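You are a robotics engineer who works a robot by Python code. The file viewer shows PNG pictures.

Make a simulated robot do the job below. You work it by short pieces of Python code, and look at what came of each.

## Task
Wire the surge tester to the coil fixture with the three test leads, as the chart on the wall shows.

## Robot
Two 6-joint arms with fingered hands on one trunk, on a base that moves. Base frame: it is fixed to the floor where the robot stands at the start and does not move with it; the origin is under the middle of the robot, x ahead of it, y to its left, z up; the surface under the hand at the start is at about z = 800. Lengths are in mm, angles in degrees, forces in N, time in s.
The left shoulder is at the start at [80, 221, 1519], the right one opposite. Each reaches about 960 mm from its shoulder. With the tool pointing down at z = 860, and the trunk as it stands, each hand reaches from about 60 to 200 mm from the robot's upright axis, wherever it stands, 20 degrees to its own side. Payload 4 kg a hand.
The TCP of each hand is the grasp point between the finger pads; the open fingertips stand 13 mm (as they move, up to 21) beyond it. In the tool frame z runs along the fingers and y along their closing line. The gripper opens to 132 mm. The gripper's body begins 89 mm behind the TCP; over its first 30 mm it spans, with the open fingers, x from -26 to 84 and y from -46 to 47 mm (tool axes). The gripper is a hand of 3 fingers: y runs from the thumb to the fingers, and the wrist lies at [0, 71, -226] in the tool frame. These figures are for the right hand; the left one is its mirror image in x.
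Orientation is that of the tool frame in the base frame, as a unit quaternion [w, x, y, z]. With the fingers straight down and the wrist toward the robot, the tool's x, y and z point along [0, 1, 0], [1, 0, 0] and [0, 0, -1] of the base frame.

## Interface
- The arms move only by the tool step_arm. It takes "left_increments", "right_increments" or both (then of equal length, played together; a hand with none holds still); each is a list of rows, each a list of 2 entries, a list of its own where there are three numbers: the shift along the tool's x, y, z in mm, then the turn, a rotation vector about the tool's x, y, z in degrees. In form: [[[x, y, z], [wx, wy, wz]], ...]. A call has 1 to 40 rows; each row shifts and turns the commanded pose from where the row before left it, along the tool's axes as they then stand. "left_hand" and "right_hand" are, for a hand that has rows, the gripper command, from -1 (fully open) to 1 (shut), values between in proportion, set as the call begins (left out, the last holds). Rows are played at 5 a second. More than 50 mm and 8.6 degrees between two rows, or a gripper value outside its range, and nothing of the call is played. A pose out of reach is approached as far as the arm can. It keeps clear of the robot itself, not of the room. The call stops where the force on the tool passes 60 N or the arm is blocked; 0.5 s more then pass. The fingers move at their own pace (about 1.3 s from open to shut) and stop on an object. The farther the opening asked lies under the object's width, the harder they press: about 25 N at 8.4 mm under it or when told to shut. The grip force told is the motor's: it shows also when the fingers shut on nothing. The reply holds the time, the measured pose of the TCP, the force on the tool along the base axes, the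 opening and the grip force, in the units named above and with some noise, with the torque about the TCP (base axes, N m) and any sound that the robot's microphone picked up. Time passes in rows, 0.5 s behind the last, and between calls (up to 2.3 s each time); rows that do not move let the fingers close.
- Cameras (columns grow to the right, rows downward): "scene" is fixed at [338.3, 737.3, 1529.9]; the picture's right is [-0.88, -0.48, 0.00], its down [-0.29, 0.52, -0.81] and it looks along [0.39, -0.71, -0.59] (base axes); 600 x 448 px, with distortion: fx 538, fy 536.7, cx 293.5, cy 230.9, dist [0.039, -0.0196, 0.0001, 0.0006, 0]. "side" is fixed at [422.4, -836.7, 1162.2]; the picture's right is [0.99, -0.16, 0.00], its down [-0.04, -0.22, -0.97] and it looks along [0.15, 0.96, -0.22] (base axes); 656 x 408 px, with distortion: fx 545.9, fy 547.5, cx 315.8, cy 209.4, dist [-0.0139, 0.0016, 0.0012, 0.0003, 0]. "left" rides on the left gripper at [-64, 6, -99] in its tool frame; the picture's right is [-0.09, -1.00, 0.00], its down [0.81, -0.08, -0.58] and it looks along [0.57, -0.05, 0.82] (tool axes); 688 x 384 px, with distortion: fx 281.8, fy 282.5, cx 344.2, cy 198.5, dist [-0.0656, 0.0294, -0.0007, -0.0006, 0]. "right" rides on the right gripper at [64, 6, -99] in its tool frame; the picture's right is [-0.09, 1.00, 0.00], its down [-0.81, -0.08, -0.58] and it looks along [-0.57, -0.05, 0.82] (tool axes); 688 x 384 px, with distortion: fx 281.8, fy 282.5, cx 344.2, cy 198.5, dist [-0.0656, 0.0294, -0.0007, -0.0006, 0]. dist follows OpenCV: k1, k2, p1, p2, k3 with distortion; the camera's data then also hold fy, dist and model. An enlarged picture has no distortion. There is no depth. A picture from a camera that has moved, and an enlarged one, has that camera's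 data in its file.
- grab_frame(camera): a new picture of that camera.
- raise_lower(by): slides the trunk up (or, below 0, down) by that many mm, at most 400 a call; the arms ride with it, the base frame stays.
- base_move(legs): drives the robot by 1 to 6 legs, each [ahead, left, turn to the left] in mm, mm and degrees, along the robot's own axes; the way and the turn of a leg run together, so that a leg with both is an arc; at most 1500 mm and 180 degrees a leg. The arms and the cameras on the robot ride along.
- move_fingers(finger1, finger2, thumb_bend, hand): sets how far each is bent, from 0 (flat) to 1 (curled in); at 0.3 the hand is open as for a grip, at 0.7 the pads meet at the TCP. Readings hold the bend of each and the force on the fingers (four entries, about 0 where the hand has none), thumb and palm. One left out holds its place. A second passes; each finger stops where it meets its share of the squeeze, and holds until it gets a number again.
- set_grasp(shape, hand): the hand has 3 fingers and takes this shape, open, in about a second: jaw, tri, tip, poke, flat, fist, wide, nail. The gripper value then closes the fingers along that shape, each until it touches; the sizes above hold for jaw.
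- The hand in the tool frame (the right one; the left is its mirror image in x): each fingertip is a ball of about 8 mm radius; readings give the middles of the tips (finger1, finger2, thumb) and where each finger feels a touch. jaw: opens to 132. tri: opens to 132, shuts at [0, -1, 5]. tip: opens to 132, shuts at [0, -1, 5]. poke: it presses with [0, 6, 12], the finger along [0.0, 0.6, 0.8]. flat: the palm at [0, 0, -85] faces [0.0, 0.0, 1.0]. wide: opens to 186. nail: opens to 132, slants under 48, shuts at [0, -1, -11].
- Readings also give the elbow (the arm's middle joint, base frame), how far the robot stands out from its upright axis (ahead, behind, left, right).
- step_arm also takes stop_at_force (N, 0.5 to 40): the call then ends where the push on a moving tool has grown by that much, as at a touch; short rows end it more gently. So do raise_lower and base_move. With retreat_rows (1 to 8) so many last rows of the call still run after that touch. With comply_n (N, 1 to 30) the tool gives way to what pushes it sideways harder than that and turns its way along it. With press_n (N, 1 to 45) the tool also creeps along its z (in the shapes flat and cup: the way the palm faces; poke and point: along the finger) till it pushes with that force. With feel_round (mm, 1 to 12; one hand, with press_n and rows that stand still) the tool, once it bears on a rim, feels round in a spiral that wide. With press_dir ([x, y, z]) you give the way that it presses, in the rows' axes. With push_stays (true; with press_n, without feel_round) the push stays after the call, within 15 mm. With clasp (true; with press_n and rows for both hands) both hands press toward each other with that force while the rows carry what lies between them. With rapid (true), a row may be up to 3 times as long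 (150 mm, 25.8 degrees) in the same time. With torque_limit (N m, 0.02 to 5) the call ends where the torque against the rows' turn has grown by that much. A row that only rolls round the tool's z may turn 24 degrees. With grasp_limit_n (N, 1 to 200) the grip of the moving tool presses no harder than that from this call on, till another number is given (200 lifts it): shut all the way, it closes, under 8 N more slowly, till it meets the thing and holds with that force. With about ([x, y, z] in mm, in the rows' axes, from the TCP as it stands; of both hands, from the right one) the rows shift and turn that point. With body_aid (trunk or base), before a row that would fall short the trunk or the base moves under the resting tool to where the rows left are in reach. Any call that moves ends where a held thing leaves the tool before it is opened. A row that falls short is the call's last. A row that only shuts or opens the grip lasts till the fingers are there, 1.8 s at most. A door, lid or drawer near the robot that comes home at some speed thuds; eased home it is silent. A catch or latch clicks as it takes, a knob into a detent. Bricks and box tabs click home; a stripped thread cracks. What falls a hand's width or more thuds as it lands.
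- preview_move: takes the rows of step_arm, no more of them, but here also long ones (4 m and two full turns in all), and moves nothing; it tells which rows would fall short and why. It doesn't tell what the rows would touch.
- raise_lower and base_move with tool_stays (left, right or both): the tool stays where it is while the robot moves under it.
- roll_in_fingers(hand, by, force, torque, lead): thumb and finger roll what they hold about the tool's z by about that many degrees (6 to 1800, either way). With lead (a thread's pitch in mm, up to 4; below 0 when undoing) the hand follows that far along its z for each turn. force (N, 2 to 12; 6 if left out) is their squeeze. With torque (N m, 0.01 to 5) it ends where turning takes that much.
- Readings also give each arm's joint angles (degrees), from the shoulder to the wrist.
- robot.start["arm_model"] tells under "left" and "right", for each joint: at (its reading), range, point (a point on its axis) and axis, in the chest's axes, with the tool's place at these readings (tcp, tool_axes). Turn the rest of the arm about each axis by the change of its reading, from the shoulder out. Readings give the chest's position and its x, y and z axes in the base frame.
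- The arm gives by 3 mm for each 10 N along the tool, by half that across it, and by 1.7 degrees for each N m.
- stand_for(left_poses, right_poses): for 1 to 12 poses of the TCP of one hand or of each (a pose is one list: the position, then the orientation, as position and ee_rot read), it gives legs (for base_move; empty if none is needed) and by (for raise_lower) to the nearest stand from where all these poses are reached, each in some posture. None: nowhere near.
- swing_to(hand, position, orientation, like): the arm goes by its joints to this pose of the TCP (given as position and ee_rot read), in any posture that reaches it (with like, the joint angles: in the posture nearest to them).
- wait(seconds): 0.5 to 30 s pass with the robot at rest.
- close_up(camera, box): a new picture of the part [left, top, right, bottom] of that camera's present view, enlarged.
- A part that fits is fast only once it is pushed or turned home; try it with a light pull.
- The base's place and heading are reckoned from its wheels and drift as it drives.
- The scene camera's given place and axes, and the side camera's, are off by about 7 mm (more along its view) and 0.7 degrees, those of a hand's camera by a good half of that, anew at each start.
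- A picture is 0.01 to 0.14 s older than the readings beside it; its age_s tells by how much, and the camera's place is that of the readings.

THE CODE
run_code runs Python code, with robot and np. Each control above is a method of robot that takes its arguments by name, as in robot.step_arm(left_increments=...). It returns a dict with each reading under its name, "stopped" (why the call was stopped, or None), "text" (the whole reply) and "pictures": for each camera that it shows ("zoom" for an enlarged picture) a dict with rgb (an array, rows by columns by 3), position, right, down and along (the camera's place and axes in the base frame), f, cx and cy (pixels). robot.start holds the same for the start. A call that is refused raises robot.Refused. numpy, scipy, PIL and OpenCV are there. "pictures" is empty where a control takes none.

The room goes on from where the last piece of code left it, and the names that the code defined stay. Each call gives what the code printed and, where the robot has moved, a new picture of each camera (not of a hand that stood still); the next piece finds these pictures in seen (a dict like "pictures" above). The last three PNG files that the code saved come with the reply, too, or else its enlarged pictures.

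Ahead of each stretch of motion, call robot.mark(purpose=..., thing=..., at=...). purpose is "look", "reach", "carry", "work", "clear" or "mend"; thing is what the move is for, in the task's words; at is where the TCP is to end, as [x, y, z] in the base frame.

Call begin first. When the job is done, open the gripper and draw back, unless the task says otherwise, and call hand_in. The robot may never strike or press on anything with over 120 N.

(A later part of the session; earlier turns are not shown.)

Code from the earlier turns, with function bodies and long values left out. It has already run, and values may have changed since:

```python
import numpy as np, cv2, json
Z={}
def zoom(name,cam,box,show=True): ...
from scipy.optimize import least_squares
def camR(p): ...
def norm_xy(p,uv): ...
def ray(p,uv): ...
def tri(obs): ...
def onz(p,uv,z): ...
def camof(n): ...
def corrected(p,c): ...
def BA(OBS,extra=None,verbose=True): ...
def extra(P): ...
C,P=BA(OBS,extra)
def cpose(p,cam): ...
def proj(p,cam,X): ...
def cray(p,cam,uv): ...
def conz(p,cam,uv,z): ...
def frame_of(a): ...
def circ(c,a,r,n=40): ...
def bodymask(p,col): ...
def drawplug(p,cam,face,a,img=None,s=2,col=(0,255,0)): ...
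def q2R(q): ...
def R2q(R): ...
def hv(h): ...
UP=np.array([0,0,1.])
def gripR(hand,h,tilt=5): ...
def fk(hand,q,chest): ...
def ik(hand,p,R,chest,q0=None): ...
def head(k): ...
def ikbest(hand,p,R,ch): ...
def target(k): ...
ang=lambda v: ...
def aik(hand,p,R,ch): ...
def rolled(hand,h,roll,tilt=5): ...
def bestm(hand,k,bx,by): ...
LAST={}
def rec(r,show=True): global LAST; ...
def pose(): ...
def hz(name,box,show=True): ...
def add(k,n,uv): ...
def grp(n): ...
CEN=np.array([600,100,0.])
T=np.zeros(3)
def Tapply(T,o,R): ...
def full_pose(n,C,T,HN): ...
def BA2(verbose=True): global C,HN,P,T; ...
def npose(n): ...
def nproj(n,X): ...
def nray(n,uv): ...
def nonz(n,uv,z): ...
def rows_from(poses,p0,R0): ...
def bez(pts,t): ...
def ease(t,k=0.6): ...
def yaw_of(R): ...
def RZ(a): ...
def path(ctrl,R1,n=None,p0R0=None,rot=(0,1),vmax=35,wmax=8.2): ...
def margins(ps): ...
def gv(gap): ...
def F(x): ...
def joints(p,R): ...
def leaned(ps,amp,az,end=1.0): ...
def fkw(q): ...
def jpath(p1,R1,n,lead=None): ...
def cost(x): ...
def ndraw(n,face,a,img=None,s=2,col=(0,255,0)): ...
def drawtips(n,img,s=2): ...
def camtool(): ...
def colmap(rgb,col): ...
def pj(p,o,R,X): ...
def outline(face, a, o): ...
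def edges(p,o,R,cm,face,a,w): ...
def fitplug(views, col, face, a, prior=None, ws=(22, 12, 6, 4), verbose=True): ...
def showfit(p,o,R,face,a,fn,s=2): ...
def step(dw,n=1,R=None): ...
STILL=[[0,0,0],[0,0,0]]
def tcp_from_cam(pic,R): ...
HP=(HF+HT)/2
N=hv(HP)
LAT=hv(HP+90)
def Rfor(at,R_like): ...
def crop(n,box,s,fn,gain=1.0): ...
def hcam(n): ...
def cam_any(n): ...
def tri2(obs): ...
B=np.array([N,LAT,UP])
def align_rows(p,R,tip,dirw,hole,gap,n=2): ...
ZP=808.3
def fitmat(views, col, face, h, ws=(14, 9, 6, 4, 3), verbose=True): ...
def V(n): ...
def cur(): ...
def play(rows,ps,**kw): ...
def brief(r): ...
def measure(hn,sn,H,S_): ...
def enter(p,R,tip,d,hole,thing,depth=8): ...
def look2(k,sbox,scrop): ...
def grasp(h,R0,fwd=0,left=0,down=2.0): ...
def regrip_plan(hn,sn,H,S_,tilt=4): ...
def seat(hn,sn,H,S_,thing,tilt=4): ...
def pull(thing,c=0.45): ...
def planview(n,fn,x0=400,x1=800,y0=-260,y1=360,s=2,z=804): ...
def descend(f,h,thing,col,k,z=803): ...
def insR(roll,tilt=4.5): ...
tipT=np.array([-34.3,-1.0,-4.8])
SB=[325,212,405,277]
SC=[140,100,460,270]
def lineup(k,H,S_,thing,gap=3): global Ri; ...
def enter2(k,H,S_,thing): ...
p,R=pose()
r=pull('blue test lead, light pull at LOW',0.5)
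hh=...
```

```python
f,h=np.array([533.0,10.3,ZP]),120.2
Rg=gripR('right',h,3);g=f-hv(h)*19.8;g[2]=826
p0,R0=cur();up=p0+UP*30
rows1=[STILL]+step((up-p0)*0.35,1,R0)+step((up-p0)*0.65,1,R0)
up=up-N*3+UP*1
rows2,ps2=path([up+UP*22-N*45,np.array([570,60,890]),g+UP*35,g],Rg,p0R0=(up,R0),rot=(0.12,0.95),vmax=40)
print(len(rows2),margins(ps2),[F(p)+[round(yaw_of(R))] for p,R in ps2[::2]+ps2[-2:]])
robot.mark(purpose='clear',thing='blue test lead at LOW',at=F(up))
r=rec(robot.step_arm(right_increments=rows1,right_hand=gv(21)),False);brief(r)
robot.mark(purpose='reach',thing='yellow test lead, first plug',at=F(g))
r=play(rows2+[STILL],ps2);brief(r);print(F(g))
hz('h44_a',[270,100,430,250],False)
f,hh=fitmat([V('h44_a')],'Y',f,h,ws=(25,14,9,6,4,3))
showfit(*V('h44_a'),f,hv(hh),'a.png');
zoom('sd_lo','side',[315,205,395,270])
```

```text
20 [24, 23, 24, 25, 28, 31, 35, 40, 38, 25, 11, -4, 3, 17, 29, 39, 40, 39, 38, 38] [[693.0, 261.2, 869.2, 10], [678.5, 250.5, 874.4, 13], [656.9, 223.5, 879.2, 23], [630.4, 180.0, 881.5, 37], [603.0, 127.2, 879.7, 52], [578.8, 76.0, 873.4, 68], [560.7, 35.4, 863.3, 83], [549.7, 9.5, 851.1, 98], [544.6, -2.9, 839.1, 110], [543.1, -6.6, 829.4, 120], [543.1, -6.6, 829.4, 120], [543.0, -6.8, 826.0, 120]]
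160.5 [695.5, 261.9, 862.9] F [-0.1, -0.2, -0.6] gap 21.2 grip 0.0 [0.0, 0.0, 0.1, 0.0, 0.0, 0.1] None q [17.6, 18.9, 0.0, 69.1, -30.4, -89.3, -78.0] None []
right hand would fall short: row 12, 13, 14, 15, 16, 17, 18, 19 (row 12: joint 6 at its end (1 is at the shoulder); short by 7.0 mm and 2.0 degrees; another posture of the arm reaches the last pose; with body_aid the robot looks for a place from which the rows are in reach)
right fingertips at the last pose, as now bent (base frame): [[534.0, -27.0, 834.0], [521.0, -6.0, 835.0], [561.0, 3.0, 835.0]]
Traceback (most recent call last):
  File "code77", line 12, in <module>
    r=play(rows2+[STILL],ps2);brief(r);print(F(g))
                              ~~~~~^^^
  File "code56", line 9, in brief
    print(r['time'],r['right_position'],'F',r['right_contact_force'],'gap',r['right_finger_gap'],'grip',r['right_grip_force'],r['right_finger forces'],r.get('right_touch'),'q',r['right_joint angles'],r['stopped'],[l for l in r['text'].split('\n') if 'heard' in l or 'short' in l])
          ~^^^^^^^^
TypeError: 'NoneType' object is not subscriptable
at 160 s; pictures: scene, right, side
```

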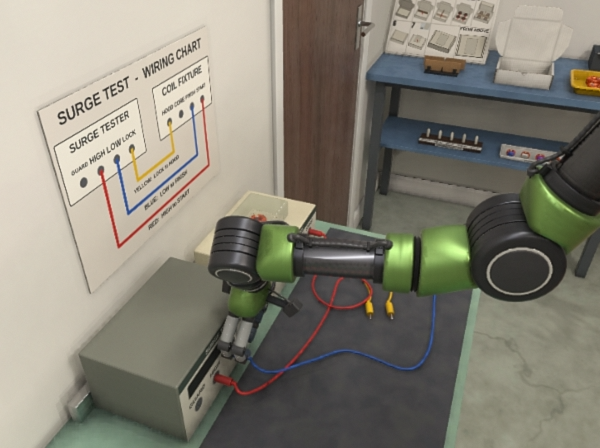

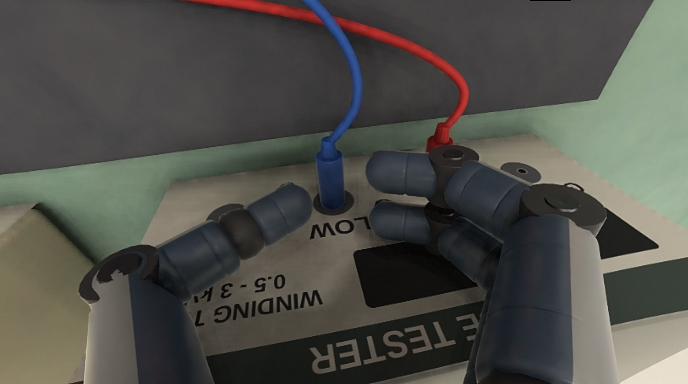

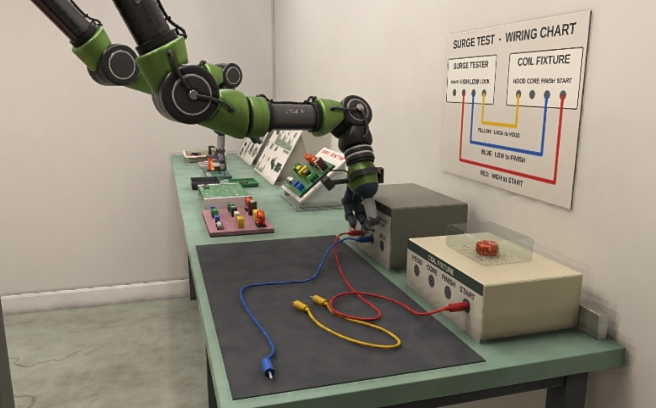

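```python
def qat(p,R,sx,sy,dz,hd=37.7):
    A=RZ(hd);ch=np.array([sx,sy,1518+dz-6])-A@np.array([74,-221,0])
    return aik('right',A.T@(p-ch),A.T@R,np.zeros(3))
YP={'Y2':(np.array([533.0,10.3,ZP]),120.2),'Y1':(np.array([567.4,30.3,ZP]),119.3)}
SK={'LOCK':np.array([720.4,263.6,841.6])-LAT*55.2,'HOOD':np.array([773.7,-111,842.2])+LAT*165.6,'FINISH':np.array([773.7,-111,842.2])+LAT*55.2}
def mpick(k,sx,sy,dz):
    f,h=YP[k];m=99
    for z in (800,830):
        g=f-hv(h)*20;g[2]=z;q,mm=qat(g,gripR('right',h,3),sx,sy,dz,30)
        if q is None or q[6]>0: return -99
        m=min(m,mm)
    return m
def mins(k,sx,sy,dz,rolls):
    best=(-999,0)
    for ro in rolls:
        R=insR(ro);p=SK[k]+N*8-R@np.array([-20,0,-7]);m=qat(p,R,sx,sy,dz,30)[1]
        if m>best[0]+2: best=(m,ro)
    return best
res=[]
for sx in range(200,341,20):
  for sy in range(-320,-119,20):
    for dz in (-30,-70,-110,-150):
        a=min(mpick('Y1',sx,sy,dz),mpick('Y2',sx,sy,dz))
        if a<5: continue
        b=mins('LOCK',sx,sy,dz,(10,15,20));c=mins('HOOD',sx,sy,dz,(0,10))
        res.append((round(min(a,b[0],c[0]),1),sx,sy,dz,round(a),(round(b[0]),b[1]),(round(c[0]),c[1])))
res.sort(reverse=True)
for dz in (-30,-70,-110,-150):
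    for r_ in [x for x in res if x[3]==dz][:6]: print(r_)
A=np.array(LAST['chest axes']).T;print('shoulder now',np.array(LAST['chest position'])+A@np.array([74,-221,0]),LAST['robot x, y, heading'],LAST['stands out'])
```

```text
(np.float64(14.4), 340, -220, -30, 14, (19, 20), (18, 10))
(np.float64(13.9), 340, -240, -30, 18, (14, 20), (18, 10))
(np.float64(10.3), 320, -220, -30, 10, (15, 20), (20, 10))
(np.float64(10.2), 340, -200, -30, 10, (23, 20), (19, 10))
(np.float64(8.2), 320, -240, -30, 14, (8, 20), (20, 10))
(np.float64(6.7), 340, -260, -30, 21, (7, 20), (19, 10))
(np.float64(13.5), 320, -260, -70, 16, (13, 20), (14, 10))
(np.float64(12.5), 320, -240, -70, 13, (19, 20), (14, 10))
(np.float64(12.2), 340, -260, -70, 19, (18, 20), (12, 10))
(np.float64(12.1), 340, -220, -70, 13, (19, 20), (12, 10))
(np.float64(12.1), 340, -240, -70, 16, (21, 20), (12, 10))
(np.float64(12.1), 340, -280, -70, 22, (12, 20), (12, 10))
(np.float64(10.3), 300, -280, -110, 14, (11, 20), (10, 10))
(np.float64(9.9), 300, -260, -110, 11, (17, 20), (10, 10))
(np.float64(8.8), 320, -300, -110, 19, (10, 20), (9, 10))
(np.float64(8.3), 320, -280, -110, 17, (17, 20), (8, 10))
(np.float64(8.3), 280, -260, -110, 8, (12, 20), (12, 10))
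(np.float64(8.1), 300, -240, -110, 8, (17, 15), (10, 10))
(np.float64(7.5), 260, -280, -150, 7, (8, 20), (9, 10))
(np.float64(6.7), 280, -300, -150, 12, (7, 20), (7, 10))
(np.float64(6.6), 280, -280, -150, 10, (14, 20), (7, 10))
(np.float64(6.2), 280, -260, -150, 7, (15, 15), (6, 10))
(np.float64(5.0), 300, -300, -150, 14, (13, 20), (5, 10))
(np.float64(5.0), 260, -260, -150, 5, (15, 20), (8, 10))
shoulder now [ 201.8  117.1 1488.9] [5.4, 245.3, 37.7] [808.0, 290.0, 292.0, 485.0]
at 160 s; pictures: none, as the robot has not moved
```

```python
for nm,uv in [('bin',(97,283)),('bin',(50,225)),('bin',(0,240)),('stool',(219,266)),('stool',(256,305)),('shelf',(273,284)),('matedge',(140,212)),('matedge',(20,70))]:
    print(nm,nonz('right0',uv,0))
for nm,uv in [('tableleg',(272,284))]: pass
CN=np.array([88,-240.]);HN_=70.
c0=np.array(LAST['robot x, y, heading']);dth=HN_-c0[2]
f,h=YP['Y2'];g=f-hv(h)*19.8
rel=RZ(-HN_)@np.array([g[0]-CN[0],g[1]-CN[1],0]);t=np.array([c0[0],c0[1],0])+RZ(c0[2])@rel;t[2]=892
Rt=gripR('right',h-dth,3);print(F(t),h-dth,joints(t,Rt))
p0,R0=cur()
rows,ps=path([p0+UP*22-N*50,t+np.array([40,20,5]),t],Rt,p0R0=(p0,R0),rot=(0.15,1),vmax=40)
print(len(rows),margins(ps));print(robot.preview_move(right_increments=rows)['text'])
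leg=RZ(-(c0[2]+dth/2))@np.array([CN[0]-c0[0],CN[1]-c0[1],0])/np.sinc(dth/360);print(leg,dth)
```

```text
bin [ -966.3 -1389.8     0. ]
bin [-931.5 -915.     0. ]
bin [-1265.9  -998.9     0. ]
stool [ -131.5 -1275.1     0. ]
stool [  -12.7 -1660.2     0. ]
shelf [  148.  -1451.8     0. ]
matedge [-405.5 -862.5    0. ]
matedge [-517.  -198.7    0. ]
[514.6, 199.3, 892.0] 87.9 (array([  20.9,  -19.9,    0. ,  115.1,  -11.7,  -56.7, -157. ]), np.float64(14.954915228213167))
14 [25, 23, 24, 25, 27, 29, 32, 36, 40, 42, 35, 28, 21, 14]
every row is in reach
right fingertips at the last pose, as now bent (base frame): [[496.0, 188.0, 904.0], [496.0, 212.0, 905.0], [535.0, 198.0, 905.0]]
[-347.7 -357.7    0. ] 32.3
at 160 s; pictures: scene, side
```

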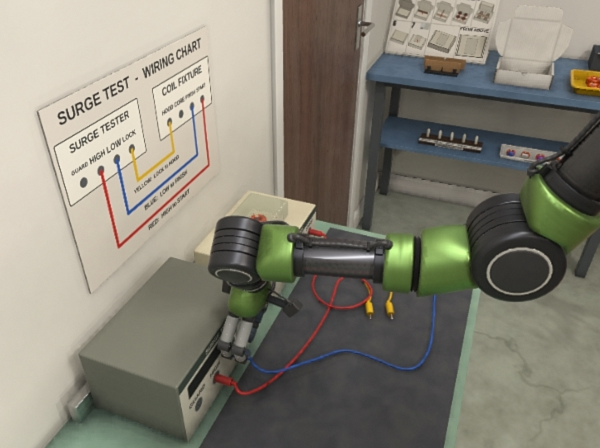

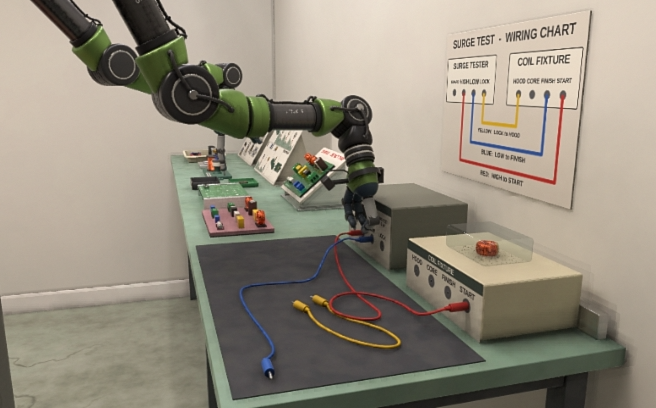

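```python
robot.mark(purpose='reach',thing='yellow test lead, first plug',at=[543,-7,852])
r=rec(robot.step_arm(right_increments=rows),False);brief(r)
r=rec(robot.base_move(legs=[[float(round(leg[0])),float(round(leg[1])),float(round(dth,1))]]),False);brief(r);print(r['robot x, y, heading'],r['left_position'])
if r['stopped'] is None and r['left_position'][0]<200:
    r=rec(robot.raise_lower(by=-40),False);brief(r);print(r['left_position'],r['chest position'])
```

```text
163.9 [514.6, 199.5, 892.3] F [0.3, 0.5, 0.7] gap 21.2 grip 0.1 [0.1, 0.0, 0.0, 0.0, 0.0, 0.1] None q [21.4, -20.3, 0.0, 115.6, -11.4, -56.4, -157.9] None []
167.3 [528.9, 4.9, 893.1] F [0.5, 0.6, 0.3] gap 21.2 grip 0.1 [0.1, 0.0, 0.0, 0.1, 0.1, 0.0] None q [21.4, -20.3, 0.0, 115.7, -11.4, -56.4, -157.9] None []
[77.3, -237.3, 71.1] [102.9, 522.7, 958.8]
168.6 [527.5, 4.8, 852.7] F [-0.7, 0.2, -0.6] gap 21.2 grip 0.1 [0.0, 0.1, 0.1, 0.0, 0.0, 0.0] None q [21.4, -20.3, 0.0, 115.5, -11.4, -56.3, -157.8] None []
[101.9, 521.2, 918.5] [78.3, -236.3, 1450.6]
at 169 s; pictures: scene, right, left, side
```

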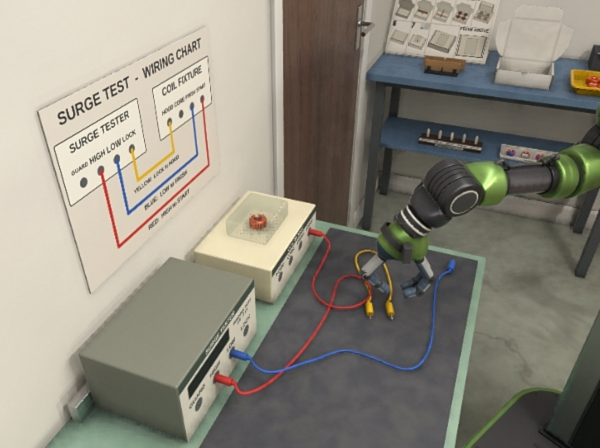

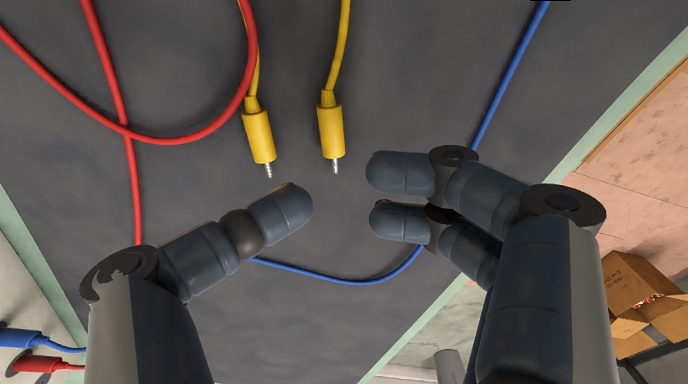

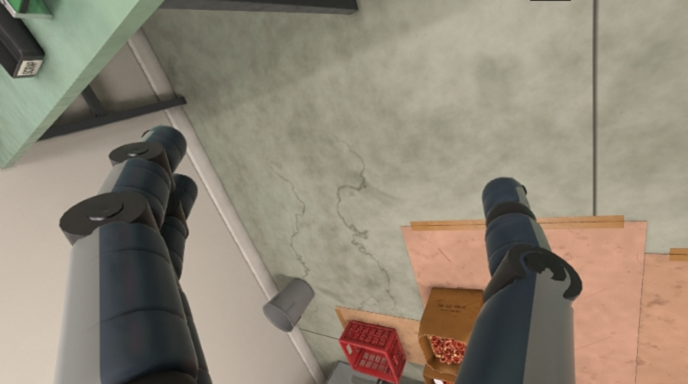

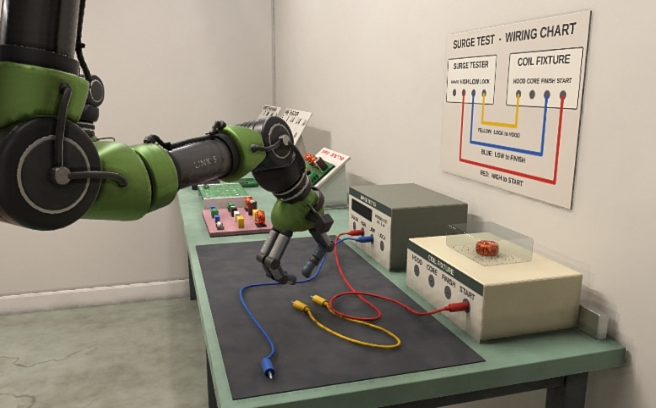

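```python
Z['h45']=dict(seen['right']);Z['h45']['tcp']=pose()
hz('h45_a',[225,70,385,195],False)
hz('h45_b',[0,290,110,383])
FY={}
for k,uv in [('Y2',(334,156)),('Y1',(266,160))]:
    o,Rc=hcam('h45');m=norm_xy(Z['h45'],uv);d=Rc@np.r_[m,1];f0=o+d*(ZP-o[2])/d[2]
    FY[k]=fitmat([V('h45_a')],'Y',f0,120,ws=(25,14,9,6,4,3));print(k,FY[k],YP[k])
img=showfit(*V('h45_a'),FY['Y2'][0],hv(FY['Y2'][1]),'a.png')
showfit(*V('h45_a'),FY['Y1'][0],hv(FY['Y1'][1]),'b.png');
```

```text
h45_a (382, 688, 3) 846.1 464.3 392.6
h45_b (382, 688, 3) 1108.0 1452.1 -369.9
mat fit [527.39, 15.9, 120.91] [70] 0.79
Y2 (array([527.4,  15.9, 808.3]), np.float64(120.91191797423171)) (array([533. ,  10.3, 808.3]), 120.2)
mat fit [561.81, 36.03, 119.23] [70] 0.76
Y1 (array([561.8,  36. , 808.3]), np.float64(119.23178850913868)) (array([567.4,  30.3, 808.3]), 119.3)
at 169 s; pictures: h45_b.png, a.png, b.png
```

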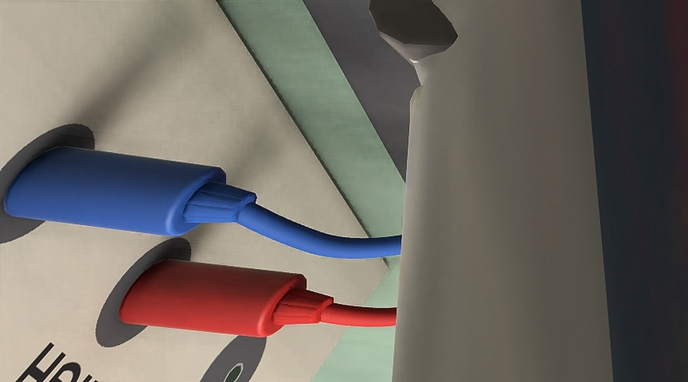

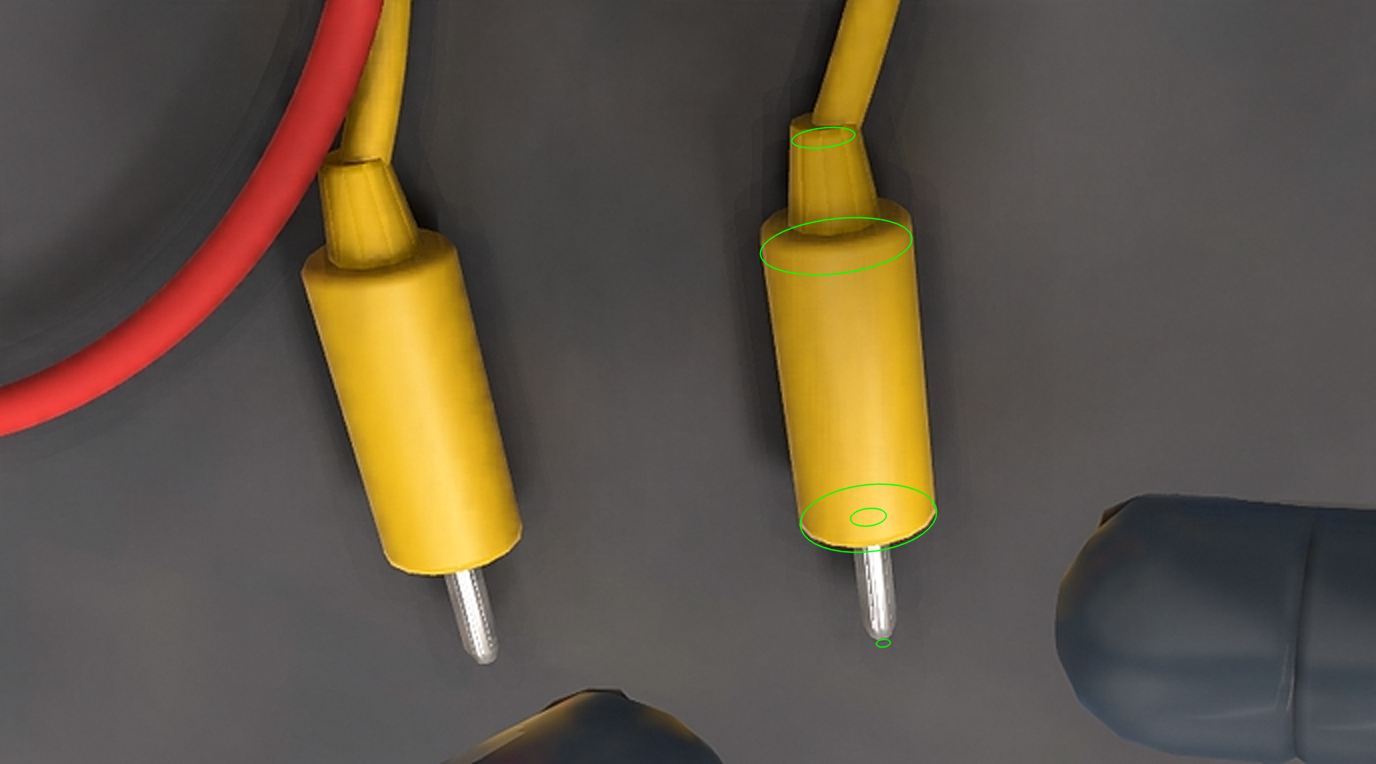

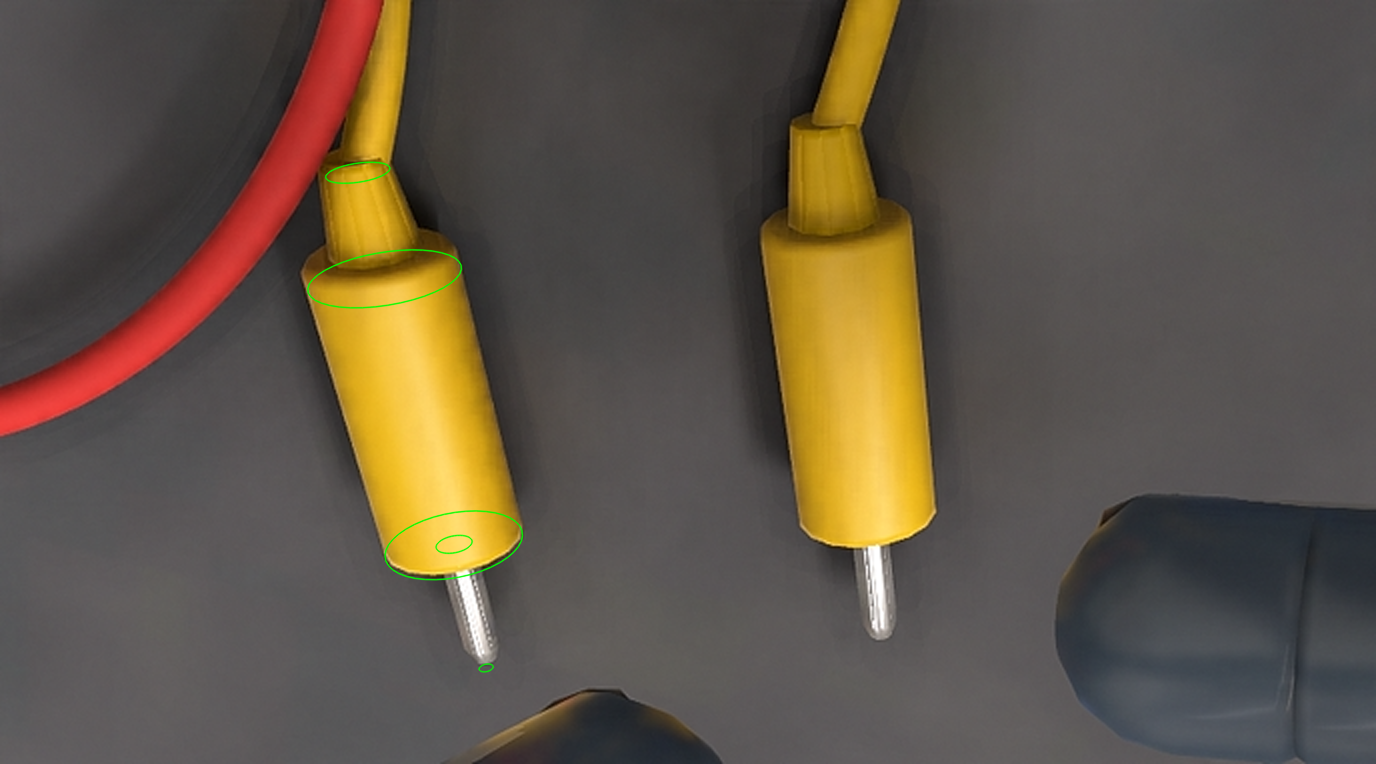

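```python
HIGHp=np.array([712.8,319.4,841.6]);LOWp=np.array([720.4,263.8,841.4])
def relocate(pairs,obs,cen):
    def tf(x,X): return RZ(x[2])@(X-cen)+cen+np.array([x[0],x[1],0])
    def res(x):
        r=[]
        for a,b in pairs: r+=list((tf(x,a)-b)[:2]/1.0)
        for n,uv,X in obs:
            o,Rc=hcam(n);d=Rc@np.r_[norm_xy(Z[n],uv),1];d/=np.linalg.norm(d);r+=list(np.cross(tf(x,X)-o,d)/1.2)
        return np.array(r)
    s=least_squares(res,np.zeros(3));print(np.round(s.x,2).tolist(),s.fun);return (lambda X:tf(s.x,np.array(X,float))),s.x
def apply_reloc(tf,x):
    global T,N,LAT,HP,B,HIGHp,LOWp
    new0=tf(np.array([CEN[0]+T[0],CEN[1]+T[1],0]));T=np.array([new0[0]-CEN[0],new0[1]-CEN[1],T[2]+x[2]])
    HP+=x[2];N=hv(HP);LAT=hv(HP+90);B=np.array([N,LAT,UP])
    for D in (P,SK):
        for k in D: D[k]=tf(D[k])
    HIGHp=tf(HIGHp);LOWp=tf(LOWp)
pairs=[(YP[k][0],FY[k][0]-hv(120)*0.7) for k in FY]
obs=[('h45_b',(234,373),HIGHp+LAT*55.3),('h45_b',(327,308),HIGHp-N*35.5),('h45_b',(245,205),LOWp-N*35.5)]
tf,x=relocate(pairs,obs,np.array([550,20,0.]))
apply_reloc(tf,x);print(HP,SK)
f,h=FY['Y2'];f=f-hv(h)*0.7
Rg=gripR('right',h,3);g=f-hv(h)*19.9;g[2]=803;print(joints(g,Rg),joints(g+25*UP,Rg))
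for k,ro in [('LOCK',20),('LOCK',15),('HOOD',0),('HOOD',10)]:
    R=insR(ro);print(k,ro,joints(SK[k]+N*8-R@np.array([-20,0,-7])+UP*6,R))
```

```text
[-5.22, 5.13, 0.51] [ 0.1 -0.  -0.1  0.2 -0.1  0.  -0.1  0.1  0.   0.2  0.6 -0.3 -0.1]
8.84527010981099 {'LOCK': array([721.5, 215.7, 841.6]), 'HOOD': array([744.2,  59.8, 842.2]), 'FINISH': array([761.2, -49.3, 842.2])}
(array([  23.4,  -18.7,    0. ,  105.7,  -11.3,  -48.3, -157.5]), np.float64(14.456141452205088)) (array([  23.4,  -19.2,    0. ,  110.3,  -10.7,  -52.4, -158.6]), np.float64(13.441074402015914))
LOCK 20 (array([ 22. ,  36. ,   0. ,  44. , -17.9, -90.1, -47.1]), np.float64(16.83444746642716))
LOCK 15 (array([ 20.6,  40. ,   0. ,  36.9, -21.3, -90.9, -45.1]), np.float64(11.81408573096873))
HOOD 0 (array([  28.4,   25.3,    0. ,   60.2,  -36.2, -103.7,  -58.9]), np.float64(11.333360240116065))
HOOD 10 (array([  32. ,   21.1,    0. ,   68.1,  -28.4, -100.2,  -61.4]), np.float64(14.773539109525473))
at 169 s; pictures: none, as the robot has not moved
```

```python
f,p0,R0=descend(f,h,'yellow test lead, first plug','Y',46)
Ri=insR(5);e=SK['HOOD']-N*11-Ri@tipT+UP*1.0;print(F(e))
pg=p0.copy();pg[2]=800
ctrl=[pg+UP*60,np.array([580,-10,900]),e-N*60+UP*35,e]
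rows2,ps2=path(ctrl,Ri,p0R0=(pg,R0),rot=(0.1,0.9),vmax=30)
print(len(rows2),margins(ps2),[F(p)+[round(yaw_of(R))] for p,R in ps2[::2]])
print(robot.preview_move(right_increments=rows2)['text'])
```

```text
169.7 [537.4, -3.1, 804.9] F [0.4, 0.3, -0.4] gap 21.2 grip 0.0 [0.1, 0.1, 0.1, 0.0, 0.0, 0.0] None q [24.2, -19.6, 0.0, 107.0, -10.7, -48.3, -158.9] None []
h46_a (382, 688, 3) 712.5 328.8 199.8
mat fit [528.03, 16.17, 120.95] [67] 0.53
[538.2, -3.1, 805.8] face ahead 21.77 left -1.17 dh 0.0
[699.7, 53.7, 835.8]
21 [13, 13, 18, 25, 32, 38, 44, 40, 35, 30, 26, 22, 18, 15, 12, 10, 9, 8, 8, 9, 10] [[538.3, -3.1, 805.5, 121], [540.2, -3.3, 820.6, 117], [545.9, -3.0, 838.5, 106], [556.9, -1.2, 855.4, 93], [573.7, 3.7, 867.7, 77], [595.3, 12.2, 873.1, 62], [619.9, 23.5, 871.2, 46], [645.1, 35.3, 863.7, 31], [668.2, 45.0, 853.2, 19], [687.1, 51.1, 843.1, 10], [699.7, 53.7, 835.8, 10]]
every row is in reach
right fingertips at the last pose, as now bent (base frame): [[685.0, 69.0, 849.0], [708.0, 74.0, 851.0], [703.0, 34.0, 848.0]]
at 170 s; pictures: scene, right, side, a.png
```

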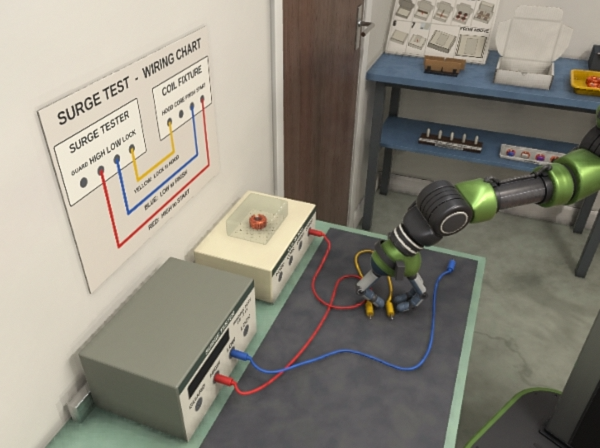

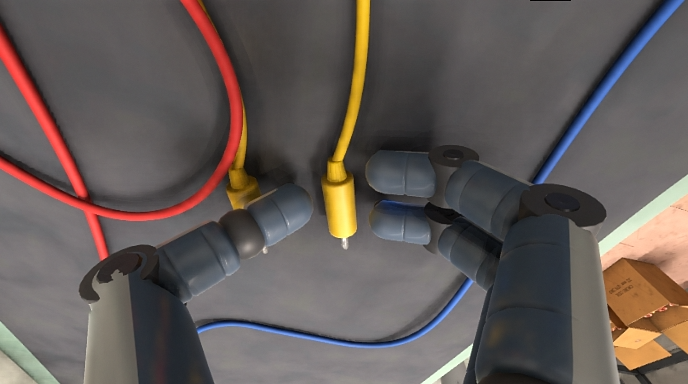

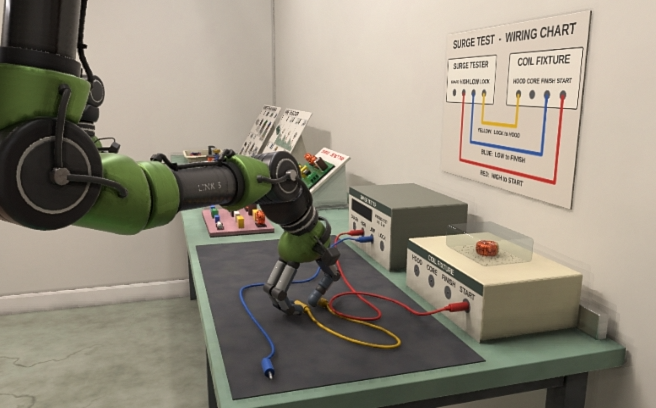

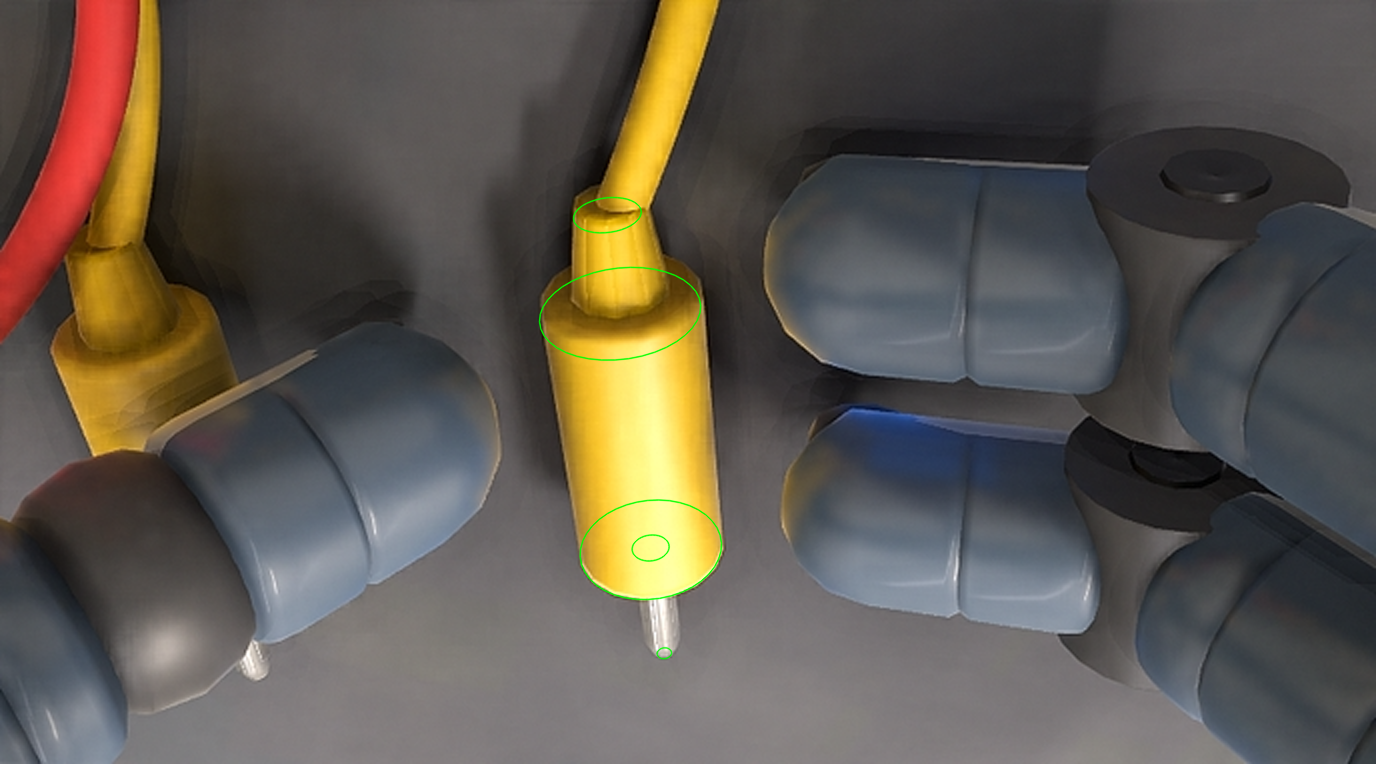

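```python
r=grasp(h,R0,fwd=0.3,left=-1.1,down=3.5)
p1,R1_=cur();print(F(p1));p1=p1-UP*1.0
Ri=insR(8);e=SK['HOOD']-N*11-Ri@tipT+UP*1.5
rows2,ps2=path([p1+UP*60,ctrl[1],e-N*60+UP*35,e],Ri,p0R0=(p1,R1_),rot=(0.1,0.9),vmax=30)
if 7<r['right_finger_gap']<12.5:
    robot.mark(purpose='carry',thing='yellow test lead, first plug to HOOD',at=F(e))
    r=rec(robot.step_arm(right_increments=rows2+[STILL]*3),False);brief(r);print(F(e))
SB=[365,238,445,303];SC=[120,90,460,280]
look2(47,SB,SC)
```

```text
171.2 [539.1, -2.6, 799.1] F [-1.2, -0.5, 6.0] gap 15.3 grip 0.0 [0.7, 0.0, 0.1, 0.0, 5.1, 0.1] [[13.9, 12.9, -2.9], None, [4.7, -12.8, -2.1]] q [24.2, -19.3, 0.0, 105.8, -11.0, -47.3, -158.6] None []
172.5 [538.3, -3.1, 797.8] F [0.7, -0.3, 2.6] gap 10.3 grip 7.8 [1.5, 2.6, 0.0, 0.0, 6.4, 0.1] [[10.0, 6.4, -11.5], [-11.2, 5.3, -11.1], [0.8, -6.1, -9.6]] q [24.2, -19.3, 0.0, 105.7, -11.0, -47.2, -158.5] None []
[[12.6, 12.2, -12.2], [-11.9, 12.8, -11.0], [0.0, -11.6, -13.5]]
[538.7, -2.9, 798.5]
177.6 [701.5, 54.5, 835.2] F [0.7, 0.2, 0.0] gap 9.7 grip 7.5 [1.3, 2.2, 0.1, 0.1, 3.8, 0.0] [[9.7, 5.2, -11.2], [-12.2, 6.0, -10.0], [-0.5, -5.1, -11.1]] q [29.9, 16.6, 0.0, 74.4, -29.5, -103.8, -60.6] None []
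[699.7, 54.1, 836.3]
h47_b (382, 688, 3) 764.8 327.7 118.0
sd_h47 (412, 656, 3) 3466.2 -238.7 -181.2
at 178 s; pictures: scene, right, side, a.png, b.png
```

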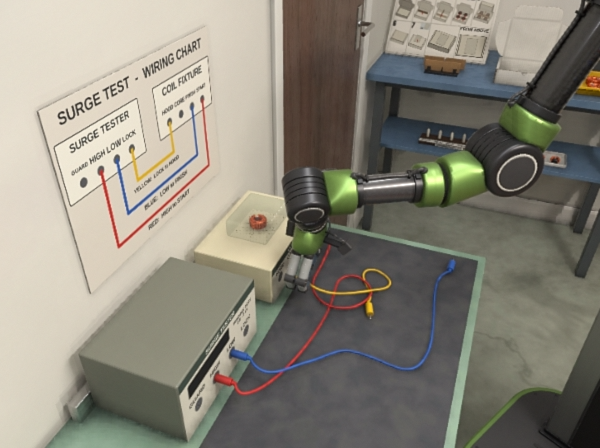

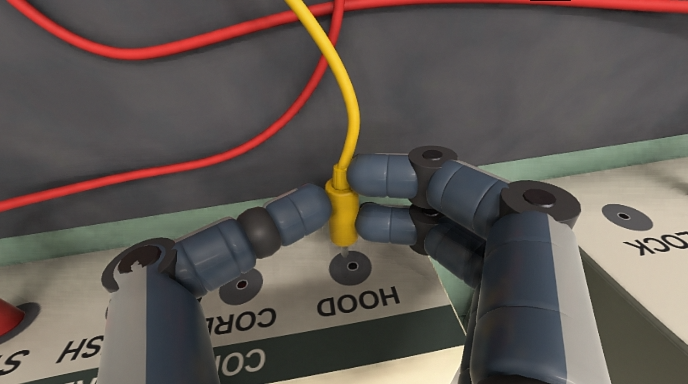

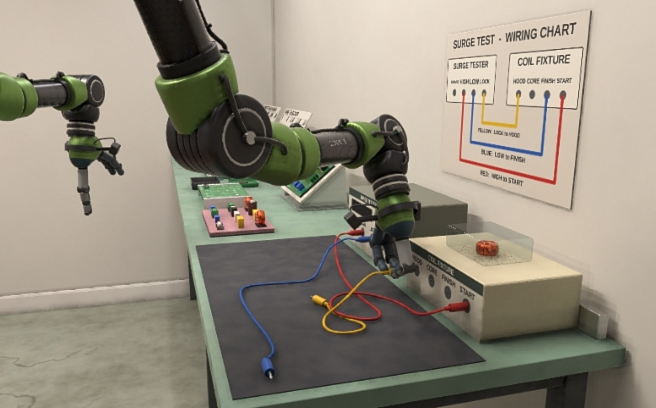

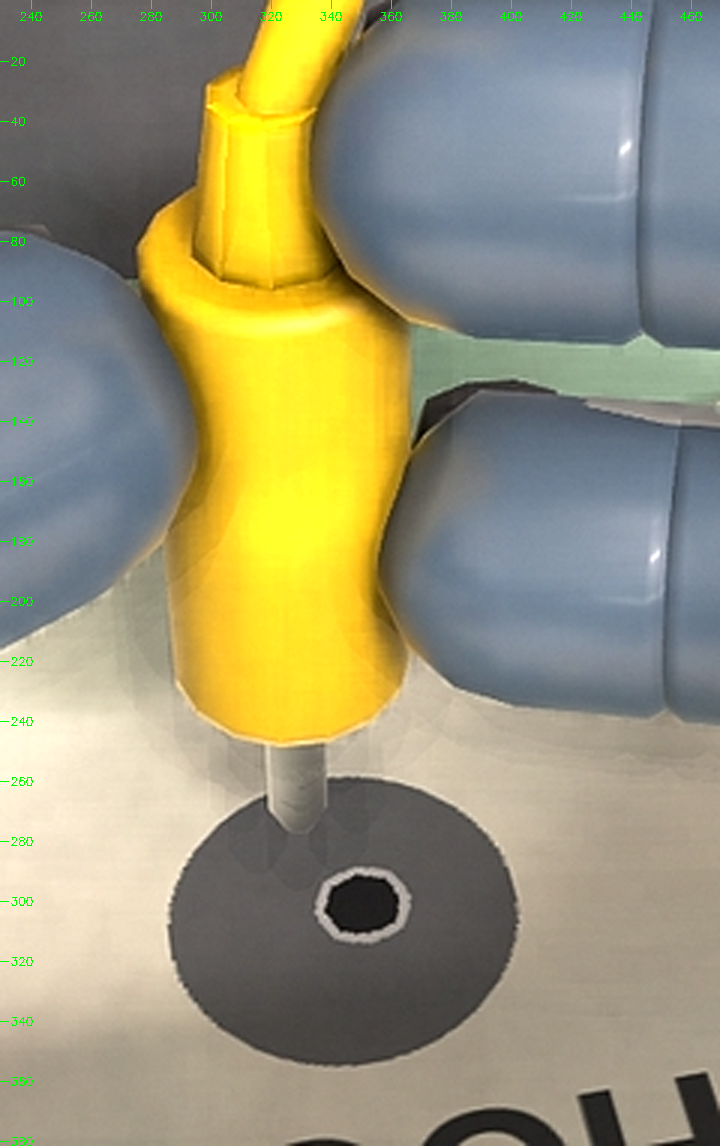

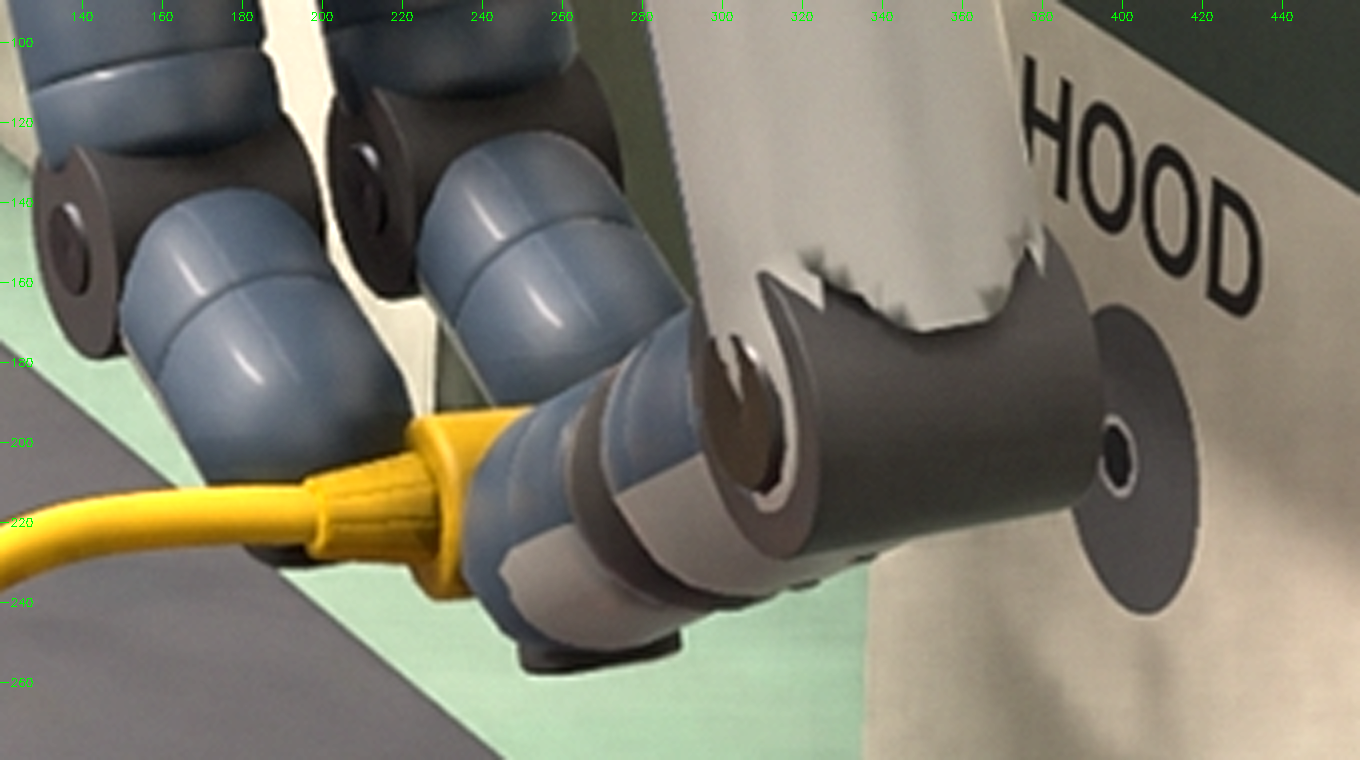

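```python
def measure(hn,sn,H,S_):
    tail,e1=tri2([(hn,H[0]),(sn,S_[0])]);hole,e3=tri2([(hn,H[2]),(sn,S_[2])])
    o,Rc=hcam(hn);u=Rc@np.r_[norm_xy(Z[hn],H[1]),1];u/=np.linalg.norm(u)
    o2,Rc2=hcam(hn);ut=Rc@np.r_[norm_xy(Z[hn],H[0]),1];ut/=np.linalg.norm(ut);th=o+ut*((tail-o)@ut)
    b=u@(th-o);t=b+np.sqrt(b*b-((th-o)@(th-o)-49.7**2));tip=o+u*t+(tail-th)
    print('tip by length, in side view',nproj(sn,tip)-nproj(sn,tail)+np.array(S_[0]))
    if S_[1] is not None: tip=(tip+tri2([(hn,H[1]),(sn,S_[1])])[0])/2
    p,R=Z[hn]['tcp'];p=(p+tcp_from_cam(Z[hn],R))/2;d=tip-tail
    print('hole',hole,e1,e3,'len',np.linalg.norm(d).round(1),'dir',np.round(B@d/np.linalg.norm(d),3).tolist(),'hole-tip',np.round(B@(hole-tip),2).tolist(),'tipT',R.T@(tip-p),'tailT',R.T@(tail-p))
    return p,R,tip,d,hole
lineup(47,[(316.5,29),(329,274.5),(350.5,301)],[(197.5,218.6),(372.5,203.5),(398.3,203.5)],'yellow test lead, first plug to HOOD')
```

```text
tip by length, in side view [[367.8 203.5]]
hole [744.9  61.3 842.9] [0.7 0.7] [0.7 0.7] len 50.1 dir [0.999, -0.049, 0.011] hole-tip [10.28, 3.35, -1.76] tipT [-34.1  -1.5  -7.1] tailT [15.9  1.5 -9.8]
178.5 [707.0, 55.9, 832.5] F [-0.4, -0.2, -0.1] gap 9.7 grip 7.7 [1.3, 2.1, 0.0, 0.1, 3.9, 0.1] [[10.3, 4.5, -10.7], [-11.3, 6.1, -10.2], [-0.3, -5.6, -11.6]] q [30.2, 17.9, 0.0, 72.1, -30.0, -102.1, -63.1] None []
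[708.6, 56.4, 833.9]
h48_b (382, 688, 3) 764.8 327.7 118.0
sd_h48 (412, 656, 3) 3466.2 -238.7 -181.2
at 178 s; pictures: scene, right, side, a.png, b.png
```

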